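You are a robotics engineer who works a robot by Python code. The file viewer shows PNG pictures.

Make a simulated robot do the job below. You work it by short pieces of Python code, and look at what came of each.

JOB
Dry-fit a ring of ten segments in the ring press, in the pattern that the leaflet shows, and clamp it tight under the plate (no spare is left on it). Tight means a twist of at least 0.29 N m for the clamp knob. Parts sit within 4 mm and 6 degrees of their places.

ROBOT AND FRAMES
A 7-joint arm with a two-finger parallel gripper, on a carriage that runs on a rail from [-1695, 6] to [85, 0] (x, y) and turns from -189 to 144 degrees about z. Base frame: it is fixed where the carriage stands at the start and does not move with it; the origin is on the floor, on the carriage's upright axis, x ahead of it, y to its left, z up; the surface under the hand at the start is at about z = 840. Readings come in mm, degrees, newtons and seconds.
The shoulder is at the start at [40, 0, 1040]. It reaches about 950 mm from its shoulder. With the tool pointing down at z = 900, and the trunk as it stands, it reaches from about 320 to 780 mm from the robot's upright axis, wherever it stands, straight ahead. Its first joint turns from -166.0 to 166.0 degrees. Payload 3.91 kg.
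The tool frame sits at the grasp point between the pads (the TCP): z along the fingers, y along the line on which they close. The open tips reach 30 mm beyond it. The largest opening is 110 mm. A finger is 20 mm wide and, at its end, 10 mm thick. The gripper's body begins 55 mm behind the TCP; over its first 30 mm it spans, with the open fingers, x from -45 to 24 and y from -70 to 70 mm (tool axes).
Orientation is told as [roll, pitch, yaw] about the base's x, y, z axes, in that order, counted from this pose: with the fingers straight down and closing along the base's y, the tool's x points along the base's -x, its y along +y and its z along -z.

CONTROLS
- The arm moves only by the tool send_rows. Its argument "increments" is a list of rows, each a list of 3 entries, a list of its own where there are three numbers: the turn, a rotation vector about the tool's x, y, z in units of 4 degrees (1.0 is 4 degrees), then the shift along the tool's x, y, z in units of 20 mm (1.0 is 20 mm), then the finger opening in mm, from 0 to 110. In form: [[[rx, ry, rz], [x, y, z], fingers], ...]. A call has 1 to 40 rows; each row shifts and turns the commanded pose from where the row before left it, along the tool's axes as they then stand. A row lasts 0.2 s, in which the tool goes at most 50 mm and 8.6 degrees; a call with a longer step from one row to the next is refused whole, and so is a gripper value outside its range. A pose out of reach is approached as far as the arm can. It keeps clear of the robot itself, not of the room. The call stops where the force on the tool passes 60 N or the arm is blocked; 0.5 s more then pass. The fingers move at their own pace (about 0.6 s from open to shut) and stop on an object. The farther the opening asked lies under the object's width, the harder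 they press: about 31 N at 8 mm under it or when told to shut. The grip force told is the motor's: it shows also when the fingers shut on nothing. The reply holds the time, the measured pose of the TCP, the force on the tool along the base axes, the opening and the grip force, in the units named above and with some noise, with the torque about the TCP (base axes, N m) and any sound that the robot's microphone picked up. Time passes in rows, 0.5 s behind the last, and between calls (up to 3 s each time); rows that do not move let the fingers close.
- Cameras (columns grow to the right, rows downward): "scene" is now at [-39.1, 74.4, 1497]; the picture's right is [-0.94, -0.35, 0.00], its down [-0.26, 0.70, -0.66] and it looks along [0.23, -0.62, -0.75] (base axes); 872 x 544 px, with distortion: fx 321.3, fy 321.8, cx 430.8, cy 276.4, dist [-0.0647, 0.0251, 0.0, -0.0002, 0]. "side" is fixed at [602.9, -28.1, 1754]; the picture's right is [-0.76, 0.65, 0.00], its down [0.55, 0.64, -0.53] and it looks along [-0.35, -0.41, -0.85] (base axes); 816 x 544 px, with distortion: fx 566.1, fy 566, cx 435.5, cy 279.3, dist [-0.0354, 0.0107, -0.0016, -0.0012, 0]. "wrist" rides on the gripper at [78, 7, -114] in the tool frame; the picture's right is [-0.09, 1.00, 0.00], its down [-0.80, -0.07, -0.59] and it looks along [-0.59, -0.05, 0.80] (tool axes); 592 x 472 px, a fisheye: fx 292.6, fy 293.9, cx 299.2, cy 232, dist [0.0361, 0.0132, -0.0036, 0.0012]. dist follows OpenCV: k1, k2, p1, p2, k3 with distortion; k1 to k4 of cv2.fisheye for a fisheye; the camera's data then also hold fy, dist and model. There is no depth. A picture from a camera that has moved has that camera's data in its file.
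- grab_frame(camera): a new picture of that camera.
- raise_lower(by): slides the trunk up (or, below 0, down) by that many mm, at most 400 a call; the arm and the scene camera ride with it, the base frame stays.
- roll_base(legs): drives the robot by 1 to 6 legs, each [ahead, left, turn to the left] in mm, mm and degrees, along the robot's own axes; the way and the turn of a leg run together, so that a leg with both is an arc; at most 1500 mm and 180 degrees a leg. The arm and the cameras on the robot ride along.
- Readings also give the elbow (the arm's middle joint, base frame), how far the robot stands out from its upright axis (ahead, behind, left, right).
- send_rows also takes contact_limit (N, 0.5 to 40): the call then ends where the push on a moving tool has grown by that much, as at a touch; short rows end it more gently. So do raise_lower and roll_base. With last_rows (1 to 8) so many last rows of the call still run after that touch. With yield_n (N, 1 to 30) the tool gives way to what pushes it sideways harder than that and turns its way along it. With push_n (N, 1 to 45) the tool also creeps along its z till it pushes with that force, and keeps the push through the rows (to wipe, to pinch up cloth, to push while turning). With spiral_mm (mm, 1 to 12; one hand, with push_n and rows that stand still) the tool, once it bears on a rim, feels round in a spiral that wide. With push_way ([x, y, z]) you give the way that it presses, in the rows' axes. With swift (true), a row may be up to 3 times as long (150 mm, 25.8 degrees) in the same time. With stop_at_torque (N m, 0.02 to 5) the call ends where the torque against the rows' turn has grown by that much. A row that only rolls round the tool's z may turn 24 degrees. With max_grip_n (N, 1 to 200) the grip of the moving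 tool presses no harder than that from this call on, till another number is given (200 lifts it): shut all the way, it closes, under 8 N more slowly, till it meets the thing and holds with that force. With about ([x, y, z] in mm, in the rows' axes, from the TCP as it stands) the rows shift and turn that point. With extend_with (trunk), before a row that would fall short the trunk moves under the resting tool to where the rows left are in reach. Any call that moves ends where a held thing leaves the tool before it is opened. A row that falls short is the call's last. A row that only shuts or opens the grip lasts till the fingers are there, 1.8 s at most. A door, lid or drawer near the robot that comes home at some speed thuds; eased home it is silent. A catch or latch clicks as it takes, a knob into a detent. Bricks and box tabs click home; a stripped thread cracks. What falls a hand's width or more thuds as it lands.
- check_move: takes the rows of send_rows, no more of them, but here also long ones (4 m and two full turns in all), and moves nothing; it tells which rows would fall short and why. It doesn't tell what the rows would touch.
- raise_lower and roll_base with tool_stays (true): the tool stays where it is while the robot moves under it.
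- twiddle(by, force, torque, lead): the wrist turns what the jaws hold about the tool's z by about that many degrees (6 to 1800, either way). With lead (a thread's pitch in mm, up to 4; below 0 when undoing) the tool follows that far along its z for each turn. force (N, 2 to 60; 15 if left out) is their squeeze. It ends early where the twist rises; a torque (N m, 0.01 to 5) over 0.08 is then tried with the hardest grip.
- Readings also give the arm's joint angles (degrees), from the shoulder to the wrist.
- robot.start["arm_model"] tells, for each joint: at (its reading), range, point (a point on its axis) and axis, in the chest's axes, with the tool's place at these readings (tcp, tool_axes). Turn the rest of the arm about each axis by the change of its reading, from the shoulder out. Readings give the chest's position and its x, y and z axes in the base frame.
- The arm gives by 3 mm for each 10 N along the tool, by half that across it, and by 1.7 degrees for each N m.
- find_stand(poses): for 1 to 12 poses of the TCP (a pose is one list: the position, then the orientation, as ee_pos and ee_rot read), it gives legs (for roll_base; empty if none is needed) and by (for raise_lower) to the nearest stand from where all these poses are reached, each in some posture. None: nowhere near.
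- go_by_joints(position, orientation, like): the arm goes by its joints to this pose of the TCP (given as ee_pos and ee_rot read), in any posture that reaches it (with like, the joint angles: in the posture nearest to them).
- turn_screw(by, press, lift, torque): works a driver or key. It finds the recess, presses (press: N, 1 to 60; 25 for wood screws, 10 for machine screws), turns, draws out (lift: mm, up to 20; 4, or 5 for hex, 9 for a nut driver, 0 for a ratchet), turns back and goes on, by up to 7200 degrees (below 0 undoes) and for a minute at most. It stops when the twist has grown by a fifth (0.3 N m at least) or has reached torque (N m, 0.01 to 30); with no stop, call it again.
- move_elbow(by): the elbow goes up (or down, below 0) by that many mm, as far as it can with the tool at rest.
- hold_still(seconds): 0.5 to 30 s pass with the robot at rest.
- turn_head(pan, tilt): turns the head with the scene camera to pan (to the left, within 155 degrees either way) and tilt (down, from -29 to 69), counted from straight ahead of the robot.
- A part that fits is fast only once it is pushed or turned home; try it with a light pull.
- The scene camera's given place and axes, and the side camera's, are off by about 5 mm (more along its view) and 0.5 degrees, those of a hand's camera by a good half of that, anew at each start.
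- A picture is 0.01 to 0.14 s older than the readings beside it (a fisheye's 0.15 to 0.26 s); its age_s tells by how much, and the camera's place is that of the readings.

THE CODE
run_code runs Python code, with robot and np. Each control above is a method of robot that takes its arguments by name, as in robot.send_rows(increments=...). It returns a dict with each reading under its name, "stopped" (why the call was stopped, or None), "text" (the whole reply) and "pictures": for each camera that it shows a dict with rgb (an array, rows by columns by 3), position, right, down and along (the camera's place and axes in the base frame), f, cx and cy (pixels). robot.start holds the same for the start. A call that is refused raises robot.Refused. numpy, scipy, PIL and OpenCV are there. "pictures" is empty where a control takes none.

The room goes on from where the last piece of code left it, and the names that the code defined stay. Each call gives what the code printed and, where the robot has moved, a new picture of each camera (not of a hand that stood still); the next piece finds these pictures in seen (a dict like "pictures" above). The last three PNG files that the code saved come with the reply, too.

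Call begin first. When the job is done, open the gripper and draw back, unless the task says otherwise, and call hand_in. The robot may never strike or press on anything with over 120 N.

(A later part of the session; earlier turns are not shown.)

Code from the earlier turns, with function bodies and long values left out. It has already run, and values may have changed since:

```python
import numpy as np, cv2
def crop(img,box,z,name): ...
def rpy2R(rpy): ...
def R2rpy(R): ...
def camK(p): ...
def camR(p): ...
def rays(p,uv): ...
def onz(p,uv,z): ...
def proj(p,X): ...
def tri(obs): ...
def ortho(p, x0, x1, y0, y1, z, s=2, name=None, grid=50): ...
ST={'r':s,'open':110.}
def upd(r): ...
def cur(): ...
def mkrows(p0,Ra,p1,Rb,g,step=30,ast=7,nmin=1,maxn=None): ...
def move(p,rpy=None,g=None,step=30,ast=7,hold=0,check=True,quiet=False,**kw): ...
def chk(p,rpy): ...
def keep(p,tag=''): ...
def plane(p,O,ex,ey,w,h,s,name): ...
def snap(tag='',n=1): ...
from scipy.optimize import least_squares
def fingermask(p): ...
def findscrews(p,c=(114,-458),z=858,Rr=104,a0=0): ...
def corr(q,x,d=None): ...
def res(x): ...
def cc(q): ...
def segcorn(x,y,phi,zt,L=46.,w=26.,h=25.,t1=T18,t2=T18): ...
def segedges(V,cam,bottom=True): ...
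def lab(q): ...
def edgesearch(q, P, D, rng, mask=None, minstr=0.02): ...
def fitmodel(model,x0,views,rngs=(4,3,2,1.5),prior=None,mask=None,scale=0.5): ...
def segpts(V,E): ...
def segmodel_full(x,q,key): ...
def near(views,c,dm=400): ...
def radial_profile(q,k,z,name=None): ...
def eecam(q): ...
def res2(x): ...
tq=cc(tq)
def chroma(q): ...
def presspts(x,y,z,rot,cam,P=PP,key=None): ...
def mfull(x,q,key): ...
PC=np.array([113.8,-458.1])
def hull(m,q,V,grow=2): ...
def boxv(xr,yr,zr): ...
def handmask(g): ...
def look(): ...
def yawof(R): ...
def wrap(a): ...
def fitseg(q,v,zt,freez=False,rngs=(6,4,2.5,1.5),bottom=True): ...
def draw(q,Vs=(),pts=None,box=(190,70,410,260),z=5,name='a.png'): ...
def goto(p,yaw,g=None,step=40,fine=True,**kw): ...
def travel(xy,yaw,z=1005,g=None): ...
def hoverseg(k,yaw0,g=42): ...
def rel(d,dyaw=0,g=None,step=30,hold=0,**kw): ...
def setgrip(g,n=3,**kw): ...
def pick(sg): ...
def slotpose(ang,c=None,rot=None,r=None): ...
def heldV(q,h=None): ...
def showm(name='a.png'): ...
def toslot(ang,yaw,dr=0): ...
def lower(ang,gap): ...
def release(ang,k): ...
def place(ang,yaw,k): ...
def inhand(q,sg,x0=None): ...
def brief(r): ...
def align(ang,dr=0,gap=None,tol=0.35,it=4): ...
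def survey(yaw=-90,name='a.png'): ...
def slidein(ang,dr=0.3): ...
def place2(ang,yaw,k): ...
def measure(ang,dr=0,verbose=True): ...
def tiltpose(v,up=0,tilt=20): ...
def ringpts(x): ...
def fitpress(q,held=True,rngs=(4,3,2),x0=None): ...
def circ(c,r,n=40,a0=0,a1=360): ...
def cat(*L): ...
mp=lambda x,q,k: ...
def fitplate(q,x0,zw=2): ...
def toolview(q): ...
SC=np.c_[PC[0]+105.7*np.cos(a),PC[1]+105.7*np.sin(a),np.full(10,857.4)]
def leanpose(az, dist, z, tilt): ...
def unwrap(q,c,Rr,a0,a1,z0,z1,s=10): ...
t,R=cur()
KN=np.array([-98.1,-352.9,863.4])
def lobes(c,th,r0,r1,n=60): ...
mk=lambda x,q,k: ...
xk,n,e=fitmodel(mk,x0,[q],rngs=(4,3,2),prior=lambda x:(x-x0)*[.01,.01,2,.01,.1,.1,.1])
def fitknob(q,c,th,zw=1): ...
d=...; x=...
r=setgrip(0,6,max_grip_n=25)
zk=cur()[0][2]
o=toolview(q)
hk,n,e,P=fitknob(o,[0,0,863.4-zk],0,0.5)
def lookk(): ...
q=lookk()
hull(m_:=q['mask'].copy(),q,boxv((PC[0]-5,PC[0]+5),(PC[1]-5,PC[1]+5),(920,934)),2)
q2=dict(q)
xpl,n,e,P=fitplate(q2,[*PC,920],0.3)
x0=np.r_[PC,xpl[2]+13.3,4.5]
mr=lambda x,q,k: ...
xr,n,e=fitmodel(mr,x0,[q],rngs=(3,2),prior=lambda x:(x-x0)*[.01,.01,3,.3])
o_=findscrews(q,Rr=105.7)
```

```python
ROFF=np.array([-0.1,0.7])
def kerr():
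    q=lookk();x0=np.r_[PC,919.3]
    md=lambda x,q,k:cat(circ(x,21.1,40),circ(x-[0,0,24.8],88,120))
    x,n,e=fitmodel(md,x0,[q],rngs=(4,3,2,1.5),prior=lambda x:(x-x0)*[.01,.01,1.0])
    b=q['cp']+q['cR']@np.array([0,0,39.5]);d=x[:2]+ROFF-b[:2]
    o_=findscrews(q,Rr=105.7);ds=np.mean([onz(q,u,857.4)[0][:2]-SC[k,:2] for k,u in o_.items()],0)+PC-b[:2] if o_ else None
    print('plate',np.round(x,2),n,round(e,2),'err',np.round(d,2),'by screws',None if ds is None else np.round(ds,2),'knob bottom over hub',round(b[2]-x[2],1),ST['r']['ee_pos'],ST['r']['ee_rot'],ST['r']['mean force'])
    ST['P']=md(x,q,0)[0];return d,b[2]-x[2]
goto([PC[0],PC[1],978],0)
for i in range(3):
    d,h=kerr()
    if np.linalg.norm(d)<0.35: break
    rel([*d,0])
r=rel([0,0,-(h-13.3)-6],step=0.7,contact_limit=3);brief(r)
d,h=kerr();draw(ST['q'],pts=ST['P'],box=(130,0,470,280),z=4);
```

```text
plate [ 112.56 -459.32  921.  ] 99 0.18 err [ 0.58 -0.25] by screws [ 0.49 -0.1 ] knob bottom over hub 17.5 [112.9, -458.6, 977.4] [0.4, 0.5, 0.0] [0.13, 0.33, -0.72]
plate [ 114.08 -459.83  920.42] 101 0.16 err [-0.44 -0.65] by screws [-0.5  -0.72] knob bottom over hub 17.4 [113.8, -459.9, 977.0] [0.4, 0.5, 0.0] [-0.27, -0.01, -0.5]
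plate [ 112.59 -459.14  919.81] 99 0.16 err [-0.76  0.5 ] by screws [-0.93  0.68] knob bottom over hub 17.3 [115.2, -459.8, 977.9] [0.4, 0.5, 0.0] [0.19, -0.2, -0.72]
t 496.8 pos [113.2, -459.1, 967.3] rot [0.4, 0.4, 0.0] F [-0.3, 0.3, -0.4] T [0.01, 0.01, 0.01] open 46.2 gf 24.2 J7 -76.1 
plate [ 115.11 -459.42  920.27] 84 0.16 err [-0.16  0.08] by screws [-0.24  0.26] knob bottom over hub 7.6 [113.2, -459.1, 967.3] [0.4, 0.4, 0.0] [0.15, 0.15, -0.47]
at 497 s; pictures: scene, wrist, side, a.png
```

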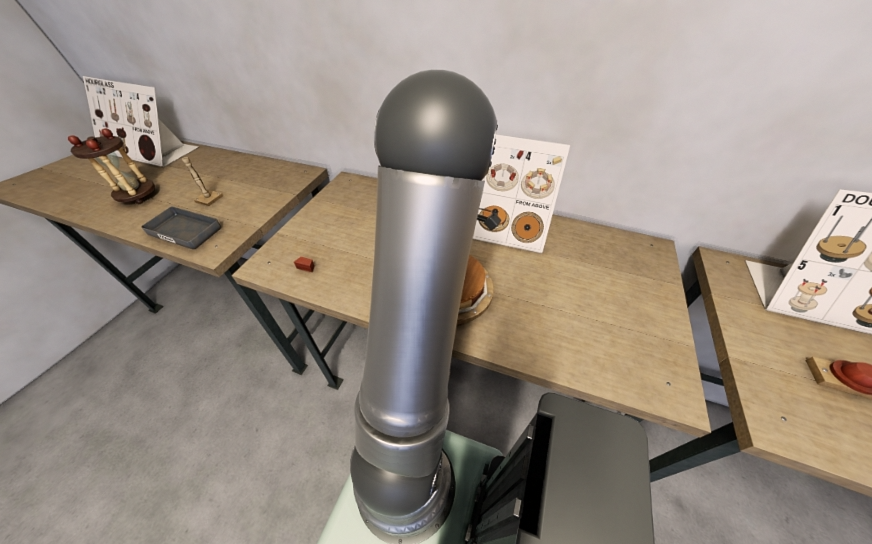

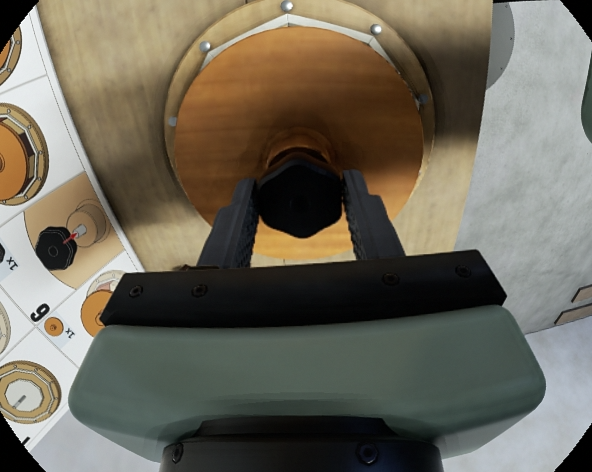

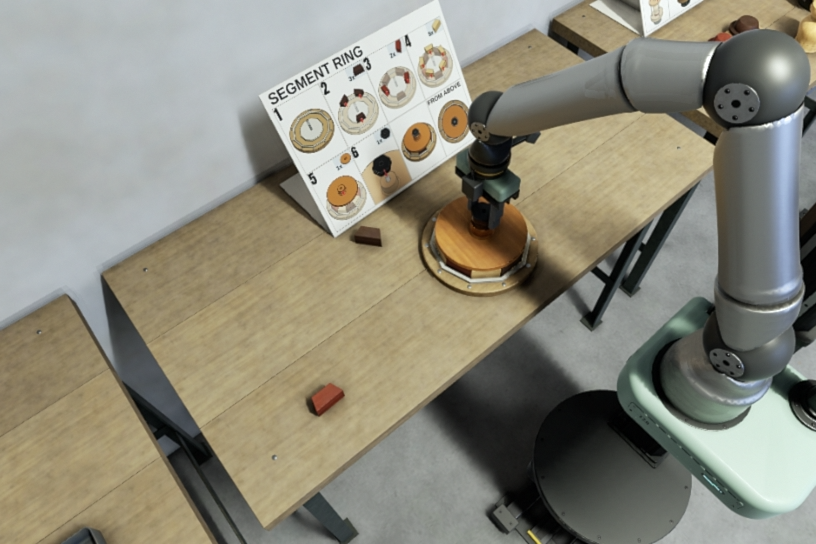

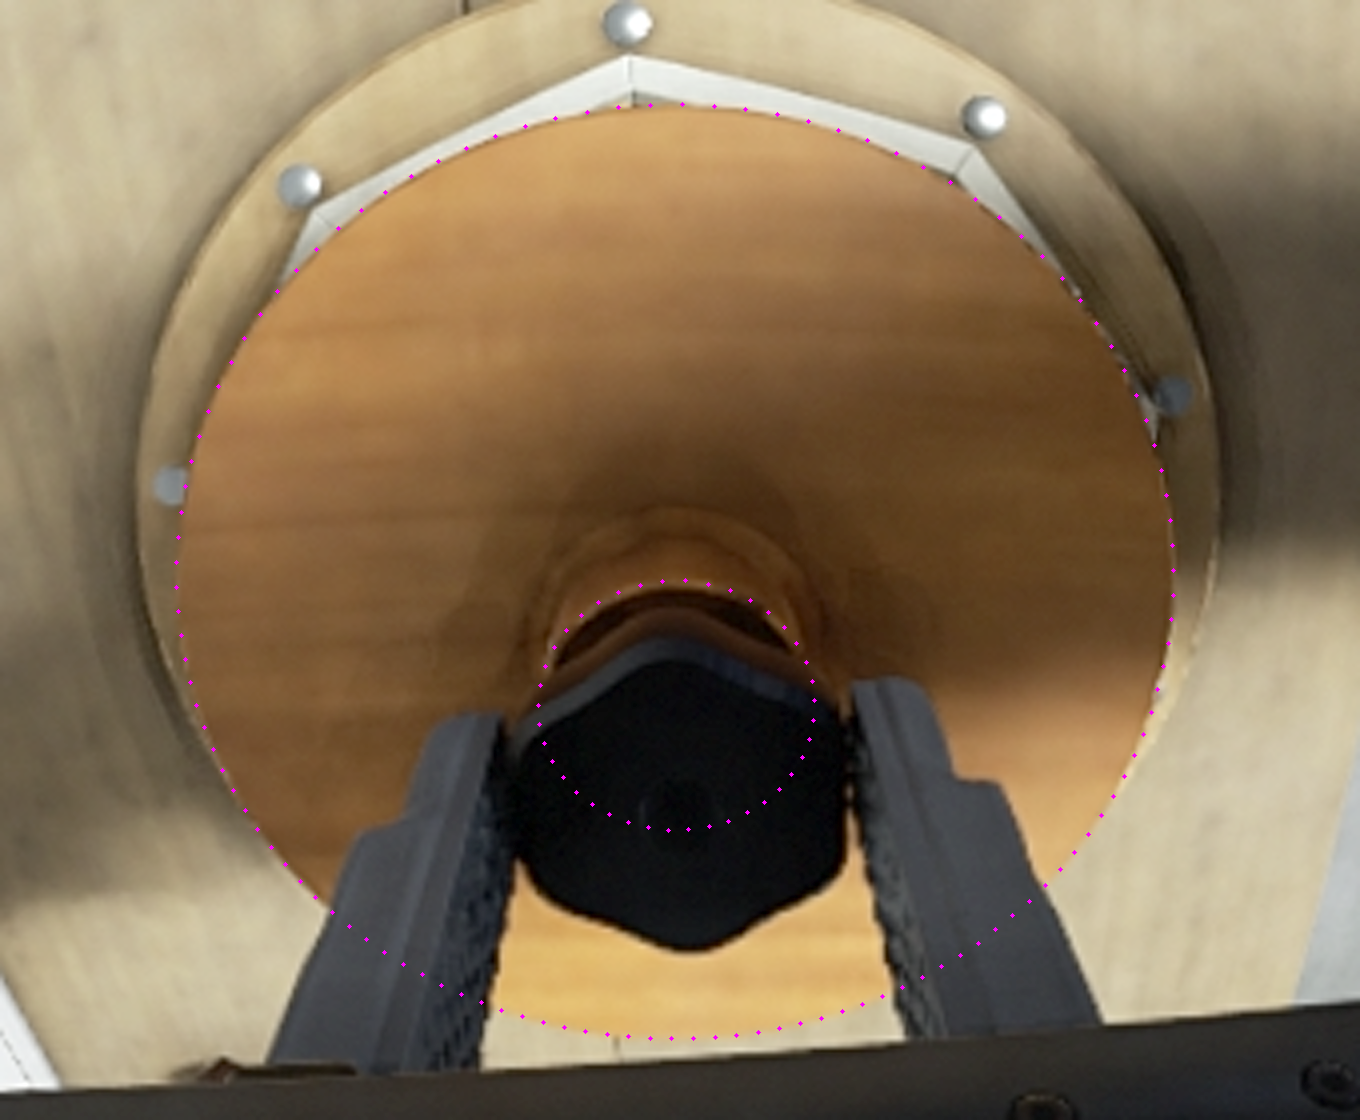

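```python
t,R=cur();b=t+R@np.array([0,0,33.]);Rn=rpy2R([0.1,0.1,0]);r=move(b-Rn@np.array([0,0,33.]),Rn,quiet=True)
r=rel([0,0,-9],step=0.5,contact_limit=3)
d,h=kerr();brief(ST['r'])
```

```text
t 498.9 pos [113.9, -457.8, 966.9] rot [0.1, 0.1, -0.1] F [2.3, 1.4, -0.3] T [0.09, 0.03, 0.0] open 46.2 gf 24.4 J7 -76.3 STOP stopped in row 4: the force on the tool changed by as much a
plate [ 114.56 -458.25  920.47] 85 0.22 err [-0.38 -0.22] by screws [-0.51 -0.01] knob bottom over hub 6.9 [113.9, -457.8, 966.9] [0.1, 0.1, -0.1] [2.53, 1.3, 0.26]
t 499.4 pos [113.9, -457.8, 966.9] rot [0.1, 0.1, -0.1] F [2.53, 1.3, 0.26] T [0.05, 0.0, 0.03] open 46.2 gf 23.8 J7 -76.3
at 499 s; pictures: scene, wrist, side
```

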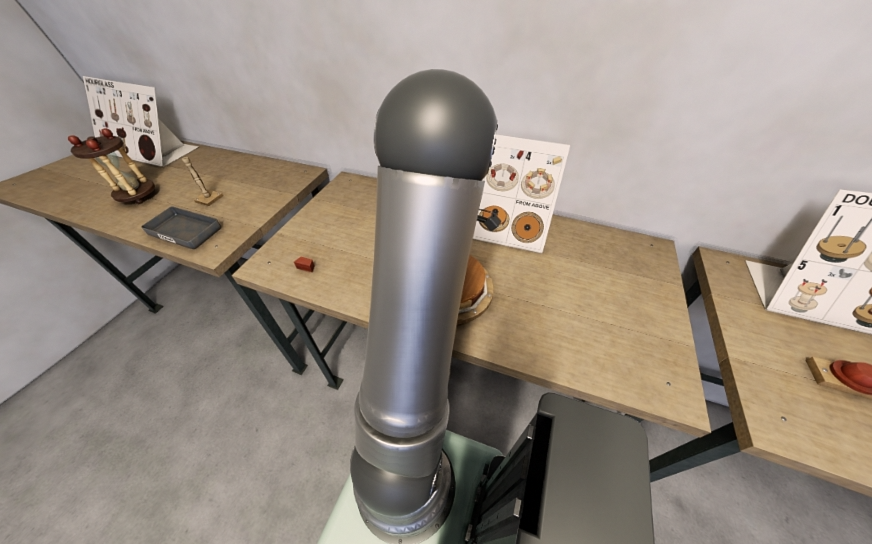

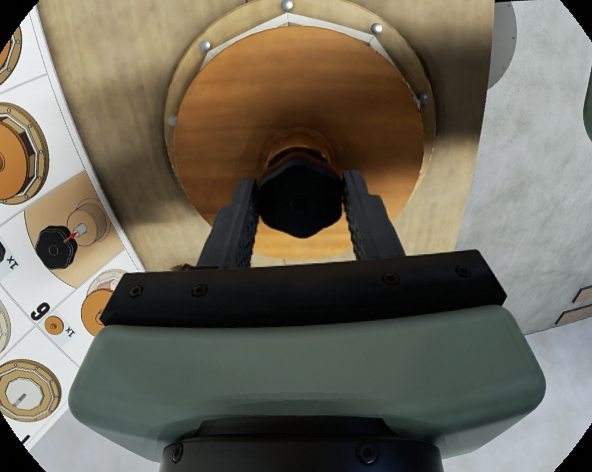

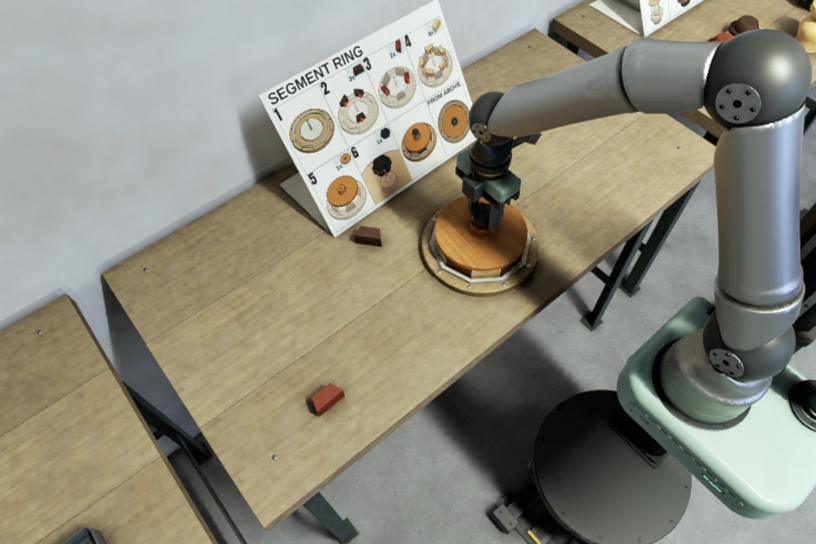

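```python
rel([0.35,0.2,0]);r=upd(robot.hold_still(seconds=1));brief(r)
def turn(deg,per=8,lead=0,**kw):
    n=int(np.ceil(abs(deg)/per));rows=[[[0,0,deg/n/4],[0,0,lead*deg/n/360/20],float(ST['open'])]]*n
    y0=yawof(cur()[1]);r=upd(robot.send_rows(increments=rows,**kw));ST['yaw']+=wrap(yawof(cur()[1])-y0+deg)-deg;return r
r=turn(90,push_n=4,stop_at_torque=0.15);print(r['text']);d,h=kerr()
if not r['stopped']:
    r=turn(110,push_n=4,stop_at_torque=0.15);brief(r);d,h=kerr()
print(ST['yaw'])
```

```text
t 500.7 pos [113.9, -457.8, 966.9] rot [0.1, 0.1, -0.1] F [2.51, 0.82, 0.29] T [0.03, -0.01, 0.0] open 46.2 gf 24.0 J7 -76.3 
t: 503.5
ee_pos: [113.7, -457.9, 966.6]
ee_rot: [0.0, 0.2, -89.7]
force: [1.5, 1.4, 5.6]
torque: [0.0, 0.03, 0.03]
opening: 46.2
grasp_force: 24.0
joint angles: [72.9, 21.1, -9.6, 110.8, 4.7, 48.6, 4.7]
elbow: [85.4, -169.3, 1381.6]
joints allow a turn about the tool's z of: [220.0, -220.0]
trunk travel left (down, up): [-485.0, 105.0]
robot x, y, heading: [-2.2, 2.0, -0.1]
stands out: [296.0, 1905.0, 220.0, 508.0]
chest position: [0.5, -0.1, 1041.2]
chest axes: [[1.0, 0.0, -0.0002], [0.0, 1.0, -0.0003], [0.0002, 0.0003, 1.0]]
head pan, tilt: [-69.5, 48.4]
plate [ 113.99 -459.22  919.69] 85 0.16 err [-0.06  0.19] by screws [-0.12  1.01] knob bottom over hub 6.3 [113.7, -457.9, 966.6] [0.0, 0.2, -89.8] [2.53, 1.64, 5.1]
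t 507.3 pos [114.6, -459.1, 966.5] rot [0.1, 0.1, 160.0] F [3.0, 1.7, 2.1] T [0.04, 0.03, 0.03] open 46.2 gf 23.8 J7 103.4 
plate [ 114.84 -459.3   920.25] 86 0.29 err [ 0.26 -0.47] by screws [ 0.29 -0.09] knob bottom over hub 6.2 [114.6, -459.1, 966.5] [0.1, 0.2, 159.9] [3.02, 1.91, 2.54]
-199.8
at 508 s; pictures: scene, wrist, side
```

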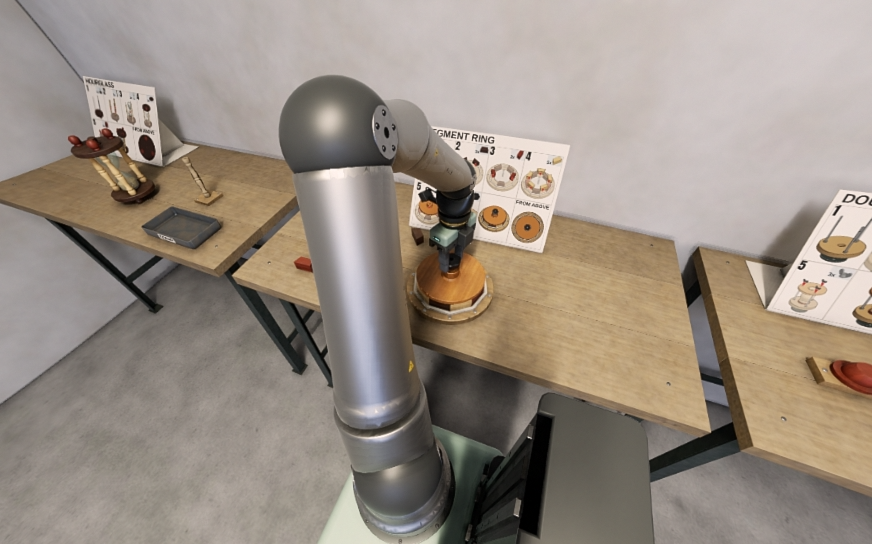

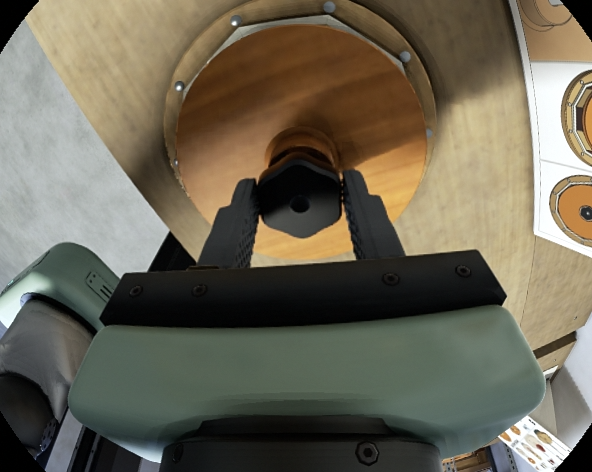

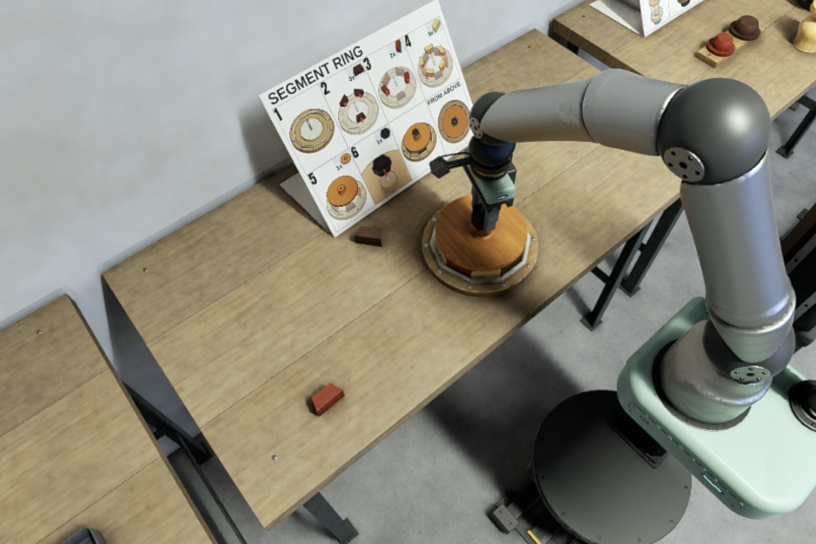

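```python
rel([0.5,0.3,0.5]);r=upd(robot.hold_still(seconds=1));brief(r)
rel([0,0,1.5],step=0.5);r=upd(robot.hold_still(seconds=1));brief(r);d,h=kerr()
rel([0,0,-1.5],step=0.5);r=upd(robot.hold_still(seconds=1));brief(r)
```

```text
t 509.0 pos [114.6, -459.1, 966.5] rot [0.1, 0.1, 159.9] F [1.11, 0.81, 2.52] T [0.01, 0.04, 0.0] open 46.2 gf 24.1 J7 103.5 
t 510.7 pos [114.6, -459.1, 966.5] rot [0.1, 0.1, 159.9] F [0.29, 0.14, 0.0] T [0.01, 0.0, 0.01] open 46.2 gf 23.9 J7 103.5 
plate [ 114.77 -459.38  920.24] 85 0.25 err [ 0.24 -0.52] by screws [ 0.34 -0.13] knob bottom over hub 6.1 [114.6, -459.1, 966.5] [0.1, 0.1, 159.9] [-0.08, 0.07, -0.17]
t 512.9 pos [114.6, -459.0, 966.5] rot [0.1, 0.1, 159.9] F [0.57, 0.39, 2.32] T [0.03, 0.0, -0.01] open 46.2 gf 23.7 J7 103.4
at 513 s; pictures: scene, wrist, side
```

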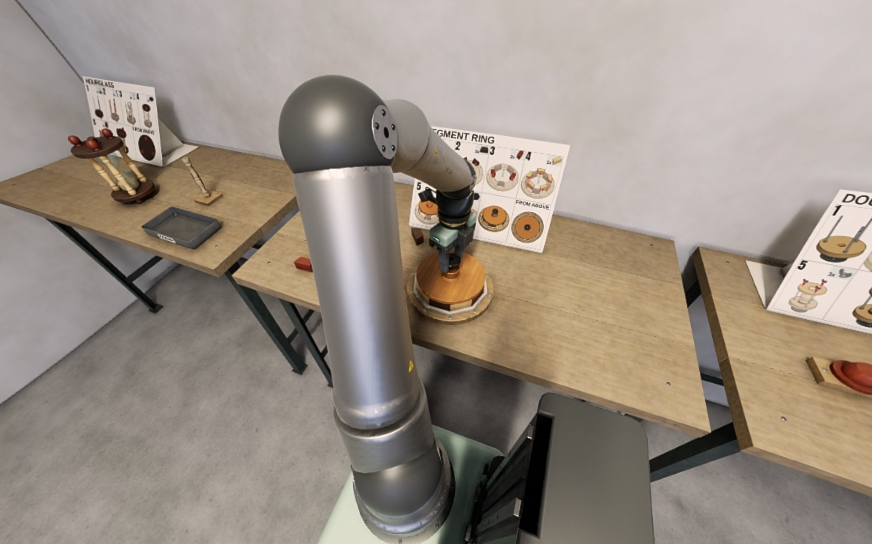

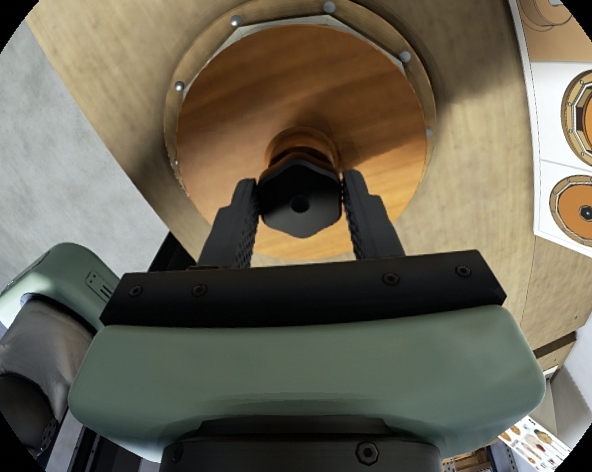

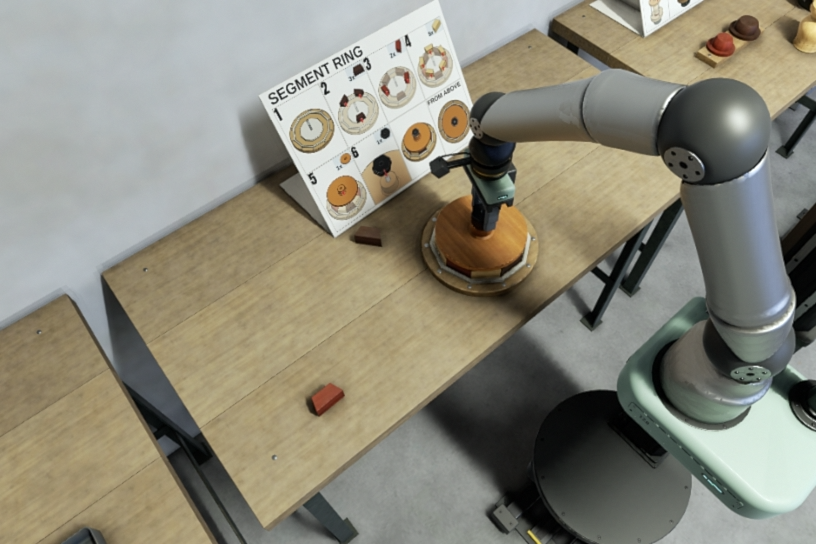

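```python
rel([0,0,3.5],step=0.5);r=upd(robot.hold_still(seconds=1));brief(r);d,h=kerr()
rel([0,0,-2.3],step=0.5);r=upd(robot.hold_still(seconds=1));brief(r)
```

```text
t 515.6 pos [114.7, -459.1, 966.5] rot [0.1, 0.1, 159.9] F [-0.31, 0.49, -9.38] T [-0.02, 0.03, 0.03] open 46.2 gf 24.3 J7 103.5 
plate [ 114.89 -459.27  920.15] 85 0.31 err [ 0.28 -0.48] by screws [ 0.27 -0.13] knob bottom over hub 6.2 [114.7, -459.1, 966.5] [0.1, 0.1, 159.9] [-0.49, 1.01, -9.75]
t 518.3 pos [114.6, -459.1, 966.5] rot [0.1, 0.1, 159.9] F [-0.02, 0.59, -0.17] T [0.0, 0.02, 0.02] open 46.2 gf 24.1 J7 103.4
at 518 s; pictures: scene, wrist, side
```

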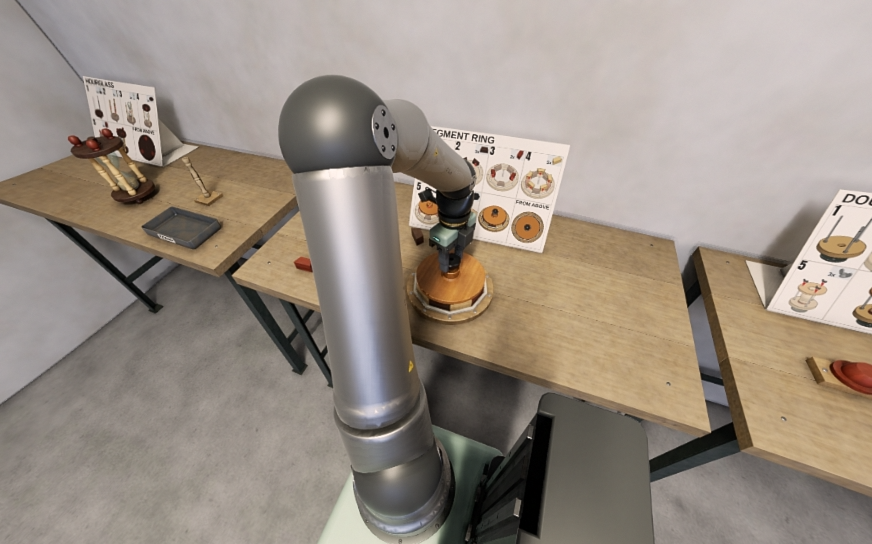

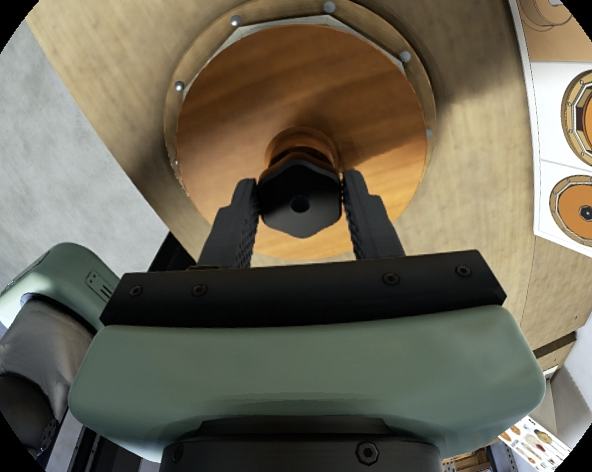

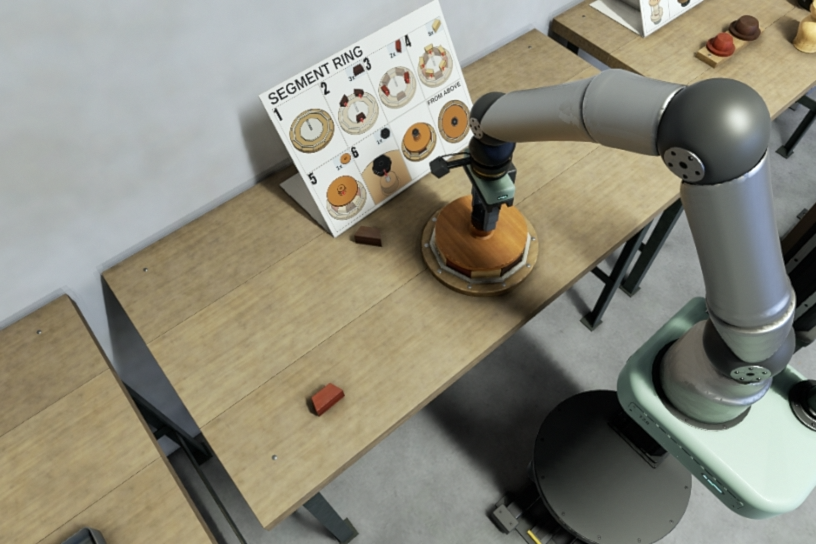

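```python
def stroke(deg=180,tq_=0.12):
    setgrip(60,3);r=turn(-(max(0,-20-ST['yaw'])//60*60 if False else deg),per=16)
    assert not r['stopped']
    r=setgrip(0,5,max_grip_n=30);F=np.array(r['mean force'])
    if np.linalg.norm(F[:2])>2.5: rel([*(np.clip(F[:2]*0.15,-1,1)),0])
    r=turn(deg,per=8,lead=1.5,stop_at_torque=tq_);st=r['stopped']
    d,h=kerr();print('   yaw',round(ST['yaw']),'T',ST['r']['torque'],'open',r['opening'],st,[ (k,r[k]) for k in r if 'sound' in k or 'heard' in k])
    F=np.array(ST['r']['mean force'])
    if abs(F[2])>3 and not st: rel([0,0,np.clip(F[2]*0.3,-1.5,1.5)])
    return st,h
for i in range(4):
    st,h=stroke()
    if st: break
```

```text
plate [ 114.52 -460.05  920.57] 84 0.31 err [ 0.33 -0.48] by screws [ 0.49 -0.08] knob bottom over hub 5.1 [113.2, -458.8, 963.7] [0.0, -0.1, 160.1] [-0.23, 0.46, -0.35]
   yaw -200 T [0.02, 0.01, -0.03] open 46.1 None []
plate [ 113.55 -460.32  920.58] 81 0.26 err [-0.3  -0.26] by screws [-0.18 -0.05] knob bottom over hub 5.4 [115.4, -460.2, 964.6] [0.0, 0.0, 159.8] [2.34, 1.21, -0.29]
   yaw -200 T [-0.03, -0.03, -0.01] open 45.7 None []
plate [ 113.39 -460.63  920.56] 86 0.3 err [ 0.45 -0.68] by screws [ 0.66 -0.3 ] knob bottom over hub 5.4 [113.1, -459.5, 966.5] [0.0, -0.2, 159.8] [-0.21, 0.43, -0.15]
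   yaw -200 T [0.0, 0.0, -0.03] open 45.8 None []
plate [ 113.61 -459.42  920.5 ] 84 0.28 err [ 0.24 -0.39] by screws [0.37 0.06] knob bottom over hub 5.6 [113.2, -458.2, 965.2] [0.0, 0.1, 159.7] [-0.05, 0.29, -0.16]
   yaw -200 T [-0.01, -0.05, -0.04] open 45.6 None []
at 563 s; pictures: scene, wrist, side
```

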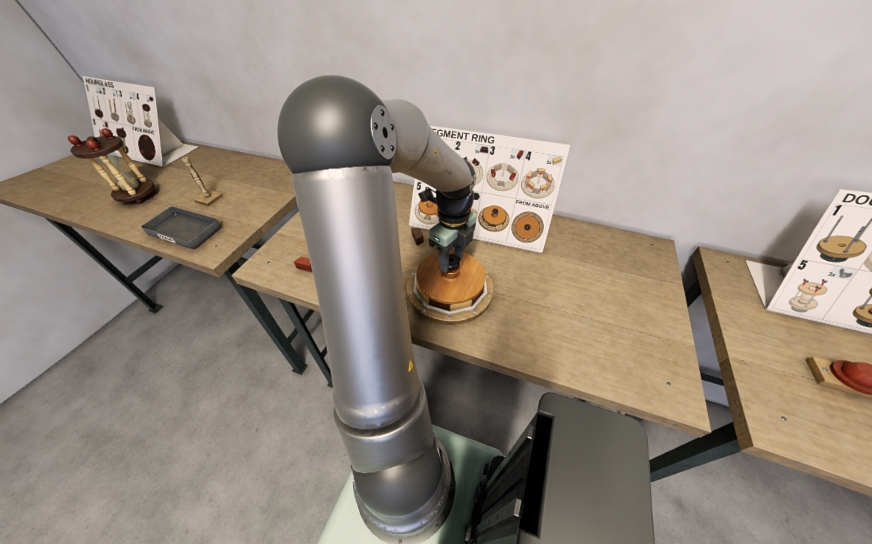

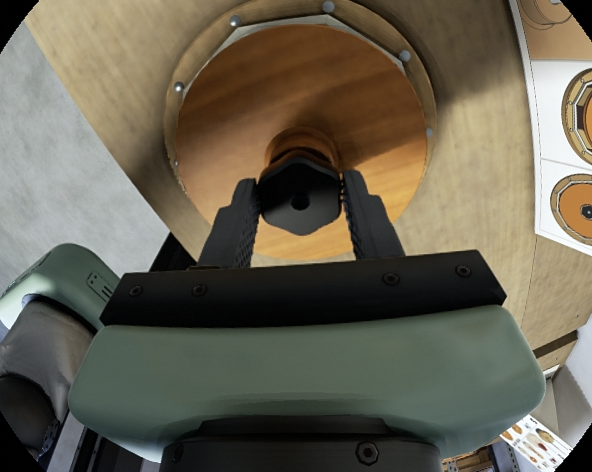

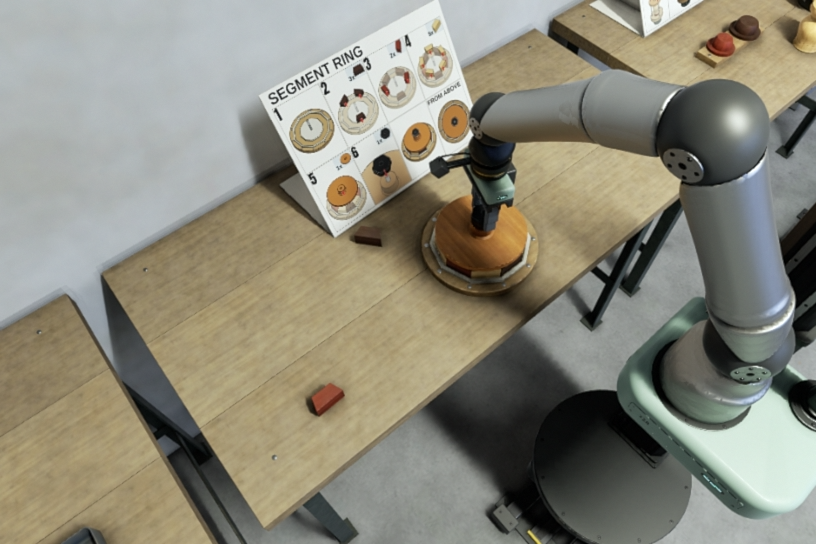

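```python
def knobh(show=None):
    q=look();o=toolview(q);o['mask']=handmask(ST['r']['opening'])
    o['_g']=cv2.GaussianBlur(np.log(q['rgb'].astype(np.float32)+6)/4,(0,0),0.6)
    best=None
    for z0 in(-16.2,-19,-22):
        x0=np.array([0,0,z0,0.]);md=lambda x,q,k:cat(circ(x[:3],5.13,40),lobes(x[:3],x[3],21.2,1.26,48))
        x,n,e=fitmodel(md,x0,[o],rngs=(3,2),prior=lambda x:(x-x0)*[3,3,0.05,.01])
        if best is None or e<best[2]: best=(x,n,e)
    x,n,e=best;print('knob in hand',np.round(x,2),n,round(e,2),'drop in hand %.1f'%(-16.2-x[2]))
    if show: draw(o,pts=md(x,o,0)[0],box=(230,120,370,255),z=7,name=show)
    return x
x=knobh('a.png');d,h=kerr();print('gap',h+x[2]+16.2)
```

```text
knob in hand [  0.02  -0.13 -18.83  -1.24] 82 0.39 drop in hand 2.6
plate [ 113.67 -459.44  920.57] 85 0.33 err [ 0.21 -0.41] by screws [0.29 0.05] knob bottom over hub 5.6 [113.2, -458.2, 965.2] [0.0, 0.1, 159.8] [-0.28, 0.0, 0.43]
gap 2.989004661776761
at 564 s; pictures: scene, wrist, side, a.png
```

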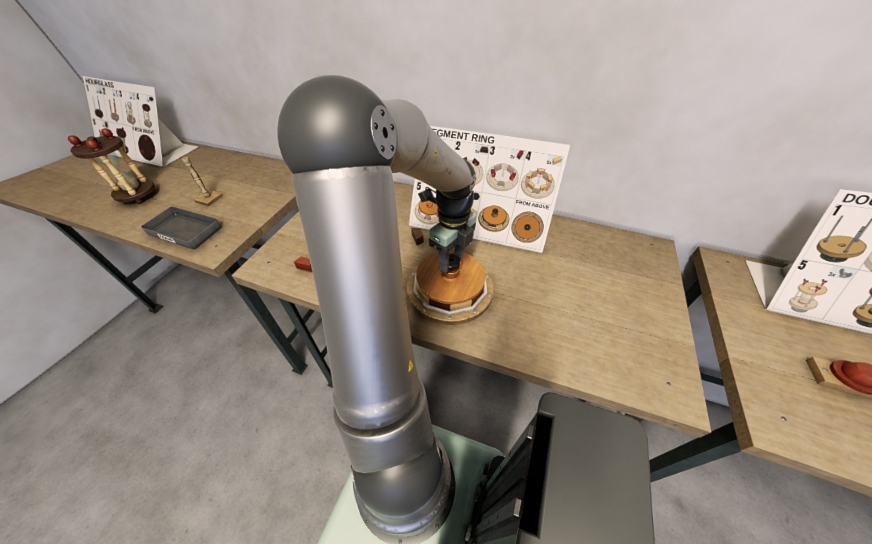

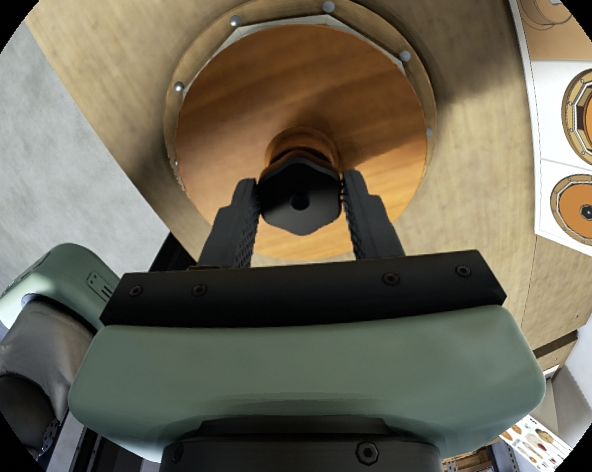

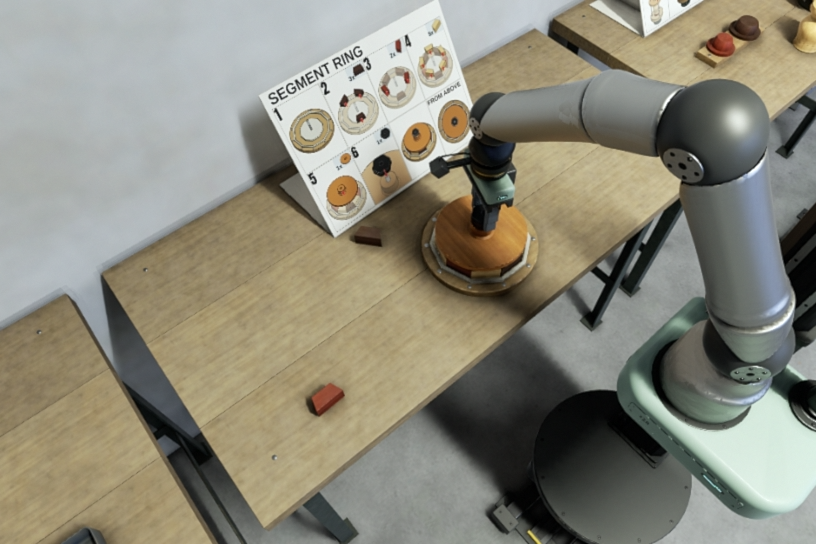

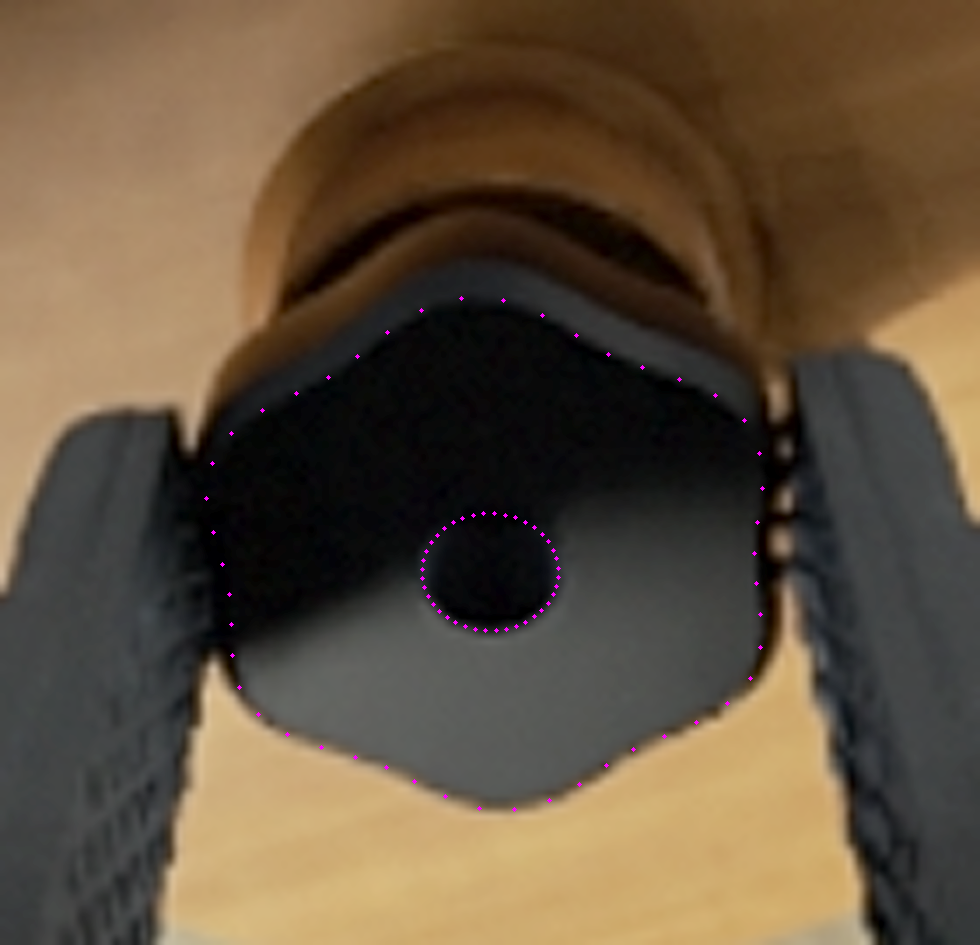

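```python
setgrip(60,3);rel([0,0,-5],step=2)
for i in range(7):
    st,h=stroke();x=knobh();print('   gap',round(h+x[2]+16.2,1))
    if st: break
print(ST['r']['text'])
```

```text
plate [ 114.17 -460.05  920.92] 80 0.21 err [ 0.32 -0.32] by screws [ 0.42 -0.12] knob bottom over hub -0.2 [114.3, -458.8, 959.9] [0.2, 0.0, 159.8] [0.27, 0.25, -2.69]
   yaw -200 T [-0.08, -0.08, 0.0] open 46.0 None []
knob in hand [  0.03  -0.13 -13.99  -1.25] 82 0.32 drop in hand -2.2
   gap 2.0
plate [ 116.56 -458.72  920.85] 82 0.29 err [-0.03 -0.34] by screws [ 0.22 -0.13] knob bottom over hub 0.3 [114.4, -459.6, 958.9] [-0.3, 0.0, 159.4] [-0.21, -1.09, -2.58]
   yaw -201 T [0.26, -0.04, 0.0] open 45.9 None []
knob in hand [  0.14  -0.11 -14.73  -0.95] 83 0.33 drop in hand -1.5
   gap 1.7
plate [ 115.27 -459.69  920.9 ] 82 0.21 err [-0.46 -0.24] by screws [-0.34 -0.3 ] knob bottom over hub 0.0 [114.9, -457.5, 959.2] [0.3, 0.0, -174.4] [0.67, 0.34, 0.33]
   yaw -174 T [0.06, 0.12, -0.09] open 46.1 stopped in row 21: the torque grew by the amount asked; the commanded pose is now the measured one []
knob in hand [  0.87  -0.42 -15.66  -1.04] 77 0.38 drop in hand -0.5
   gap 0.6
t: 601.3
ee_pos: [114.9, -457.5, 959.2]
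ee_rot: [0.1, 0.1, -174.3]
force: [0.5, -0.7, 0.3]
mean force: [0.23, 0.49, 0.52]
torque: [-0.18, 0.11, -0.07]
opening: 46.1
grasp_force: 31.3
joint angles: [57.4, 23.5, -28.3, 111.3, 14.6, 48.5, 80.8]
elbow: [124.3, -164.4, 1374.6]
trunk travel left (down, up): [-485.0, 105.0]
robot x, y, heading: [-2.2, 2.0, -0.1]
stands out: [296.0, 1905.0, 220.0, 516.0]
chest position: [-0.4, -0.1, 1040.3]
chest axes: [[1.0, 0.0, 0.0], [0.0, 1.0, 0.0], [0.0, 0.0, 1.0]]
head pan, tilt: [-69.5, 48.4]
at 601 s; pictures: scene, wrist, side
```

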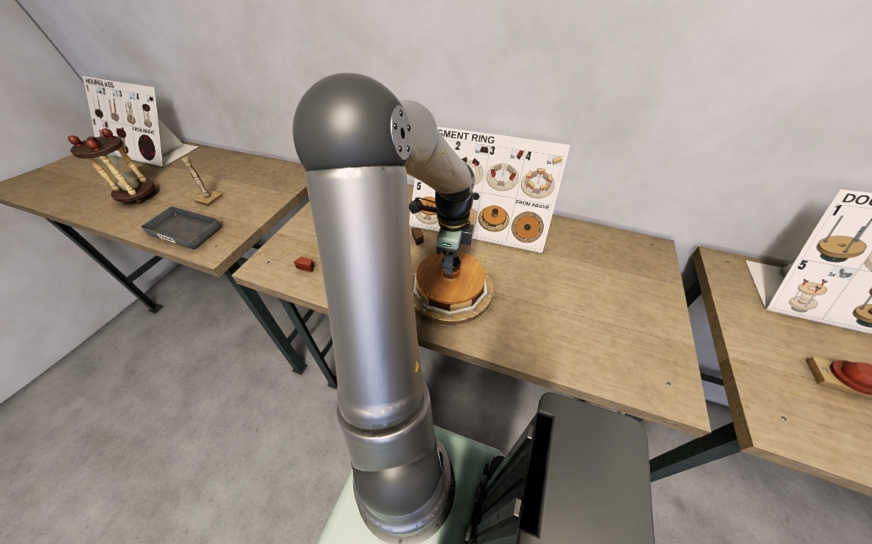

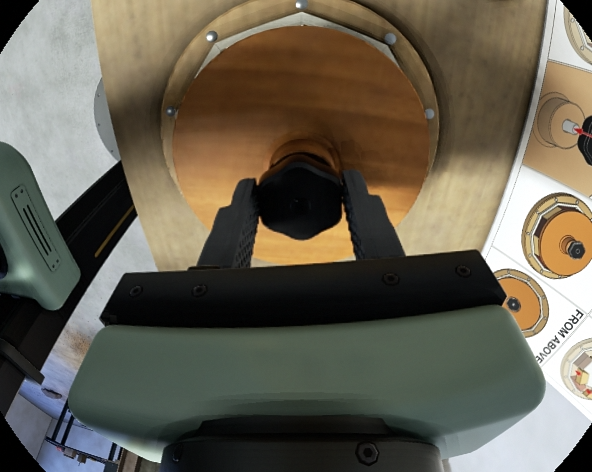

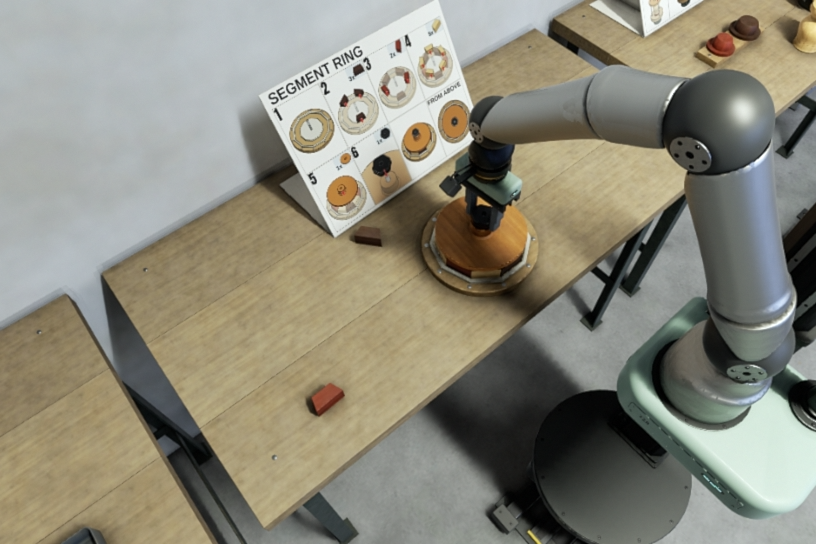

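```python
def tmean(n=4):
    T=[];F=[]
    for i in range(n):
        r=upd(robot.hold_still(seconds=0.5));T.append(r['torque']);F.append(r['mean force'])
        for k in r:
            if 'sound' in k or 'heard' in k: print(k,r[k])
    return np.mean(T,0),np.std(T,0),np.mean(F,0)
def pressrot():
    q=look();o_=findscrews(q,Rr=105.7);P=np.array([onz(q,u,857.4)[0][:2] for u in o_.values()]);ks=np.array(list(o_))
    f=least_squares(lambda x:(P-x[:2]-105.7*np.c_[np.cos(np.radians(36*ks+x[2])),np.sin(np.radians(36*ks+x[2]))]).ravel(),np.r_[PC,0]);return np.round(f.x,1),len(ks)
setgrip(60,3);turn(-120,per=12)
print('open',[np.round(a,3) for a in tmean(6)])
r=setgrip(0,5,max_grip_n=200);brief(r)
print('shut',[np.round(a,3) for a in tmean(4)],pressrot())
for i in range(8):
    r=turn(2,per=1,lead=1.5);T,S,F=tmean(3);print(i,round(yawof(cur()[1]),1),np.round(T,3),np.round(F,1),r['opening'],r['stopped'])
    if abs(T[2])>0.3: break
print(pressrot())
```

```text
open [array([-0.005, -0.002, -0.003]), array([0.013, 0.015, 0.007]), array([-0.01 ,  0.153,  0.005])]
t 609.2 pos [114.2, -459.0, 960.2] rot [-0.1, -0.1, -54.1] F [-0.2, 0.03, -0.08] T [0.08, -0.07, -0.01] open 46.0 gf 30.5 J7 -29.0 
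shut [array([-0.028, -0.003,  0.018]), array([0.061, 0.073, 0.026]), array([-0.395, -0.115,  0.15 ])] (array([ 112.2, -458.3,   -0.5]), 3)
0 -56.0 [-0.02   0.037  0.1  ] [-0.4  0.1  3. ] 46.0 None
1 -58.0 [-0.027 -0.02   0.103] [ 0.1 -0.3  3. ] 46.0 None
2 -59.9 [0.003 0.013 0.107] [ 0.1 -0.2  2.8] 46.0 None
3 -62.0 [-0.007 -0.04   0.093] [-1.8 -1.3  3.1] 46.0 None
4 -64.0 [-0.03   0.02   0.107] [-2.5 -1.4  0.6] 46.0 None
5 -66.1 [0.013 0.007 0.12 ] [-2.6 -1.2  2.8] 46.0 None
6 -67.9 [-0.083 -0.027  0.137] [-0.2 -0.2  0.4] 46.0 None
7 -69.7 [-0.047  0.01   0.137] [-0.5 -0.2  0.5] 46.0 None
(array([ 112.2, -458.5,   -0.1]), 4)
at 629 s; pictures: scene, wrist, side
```

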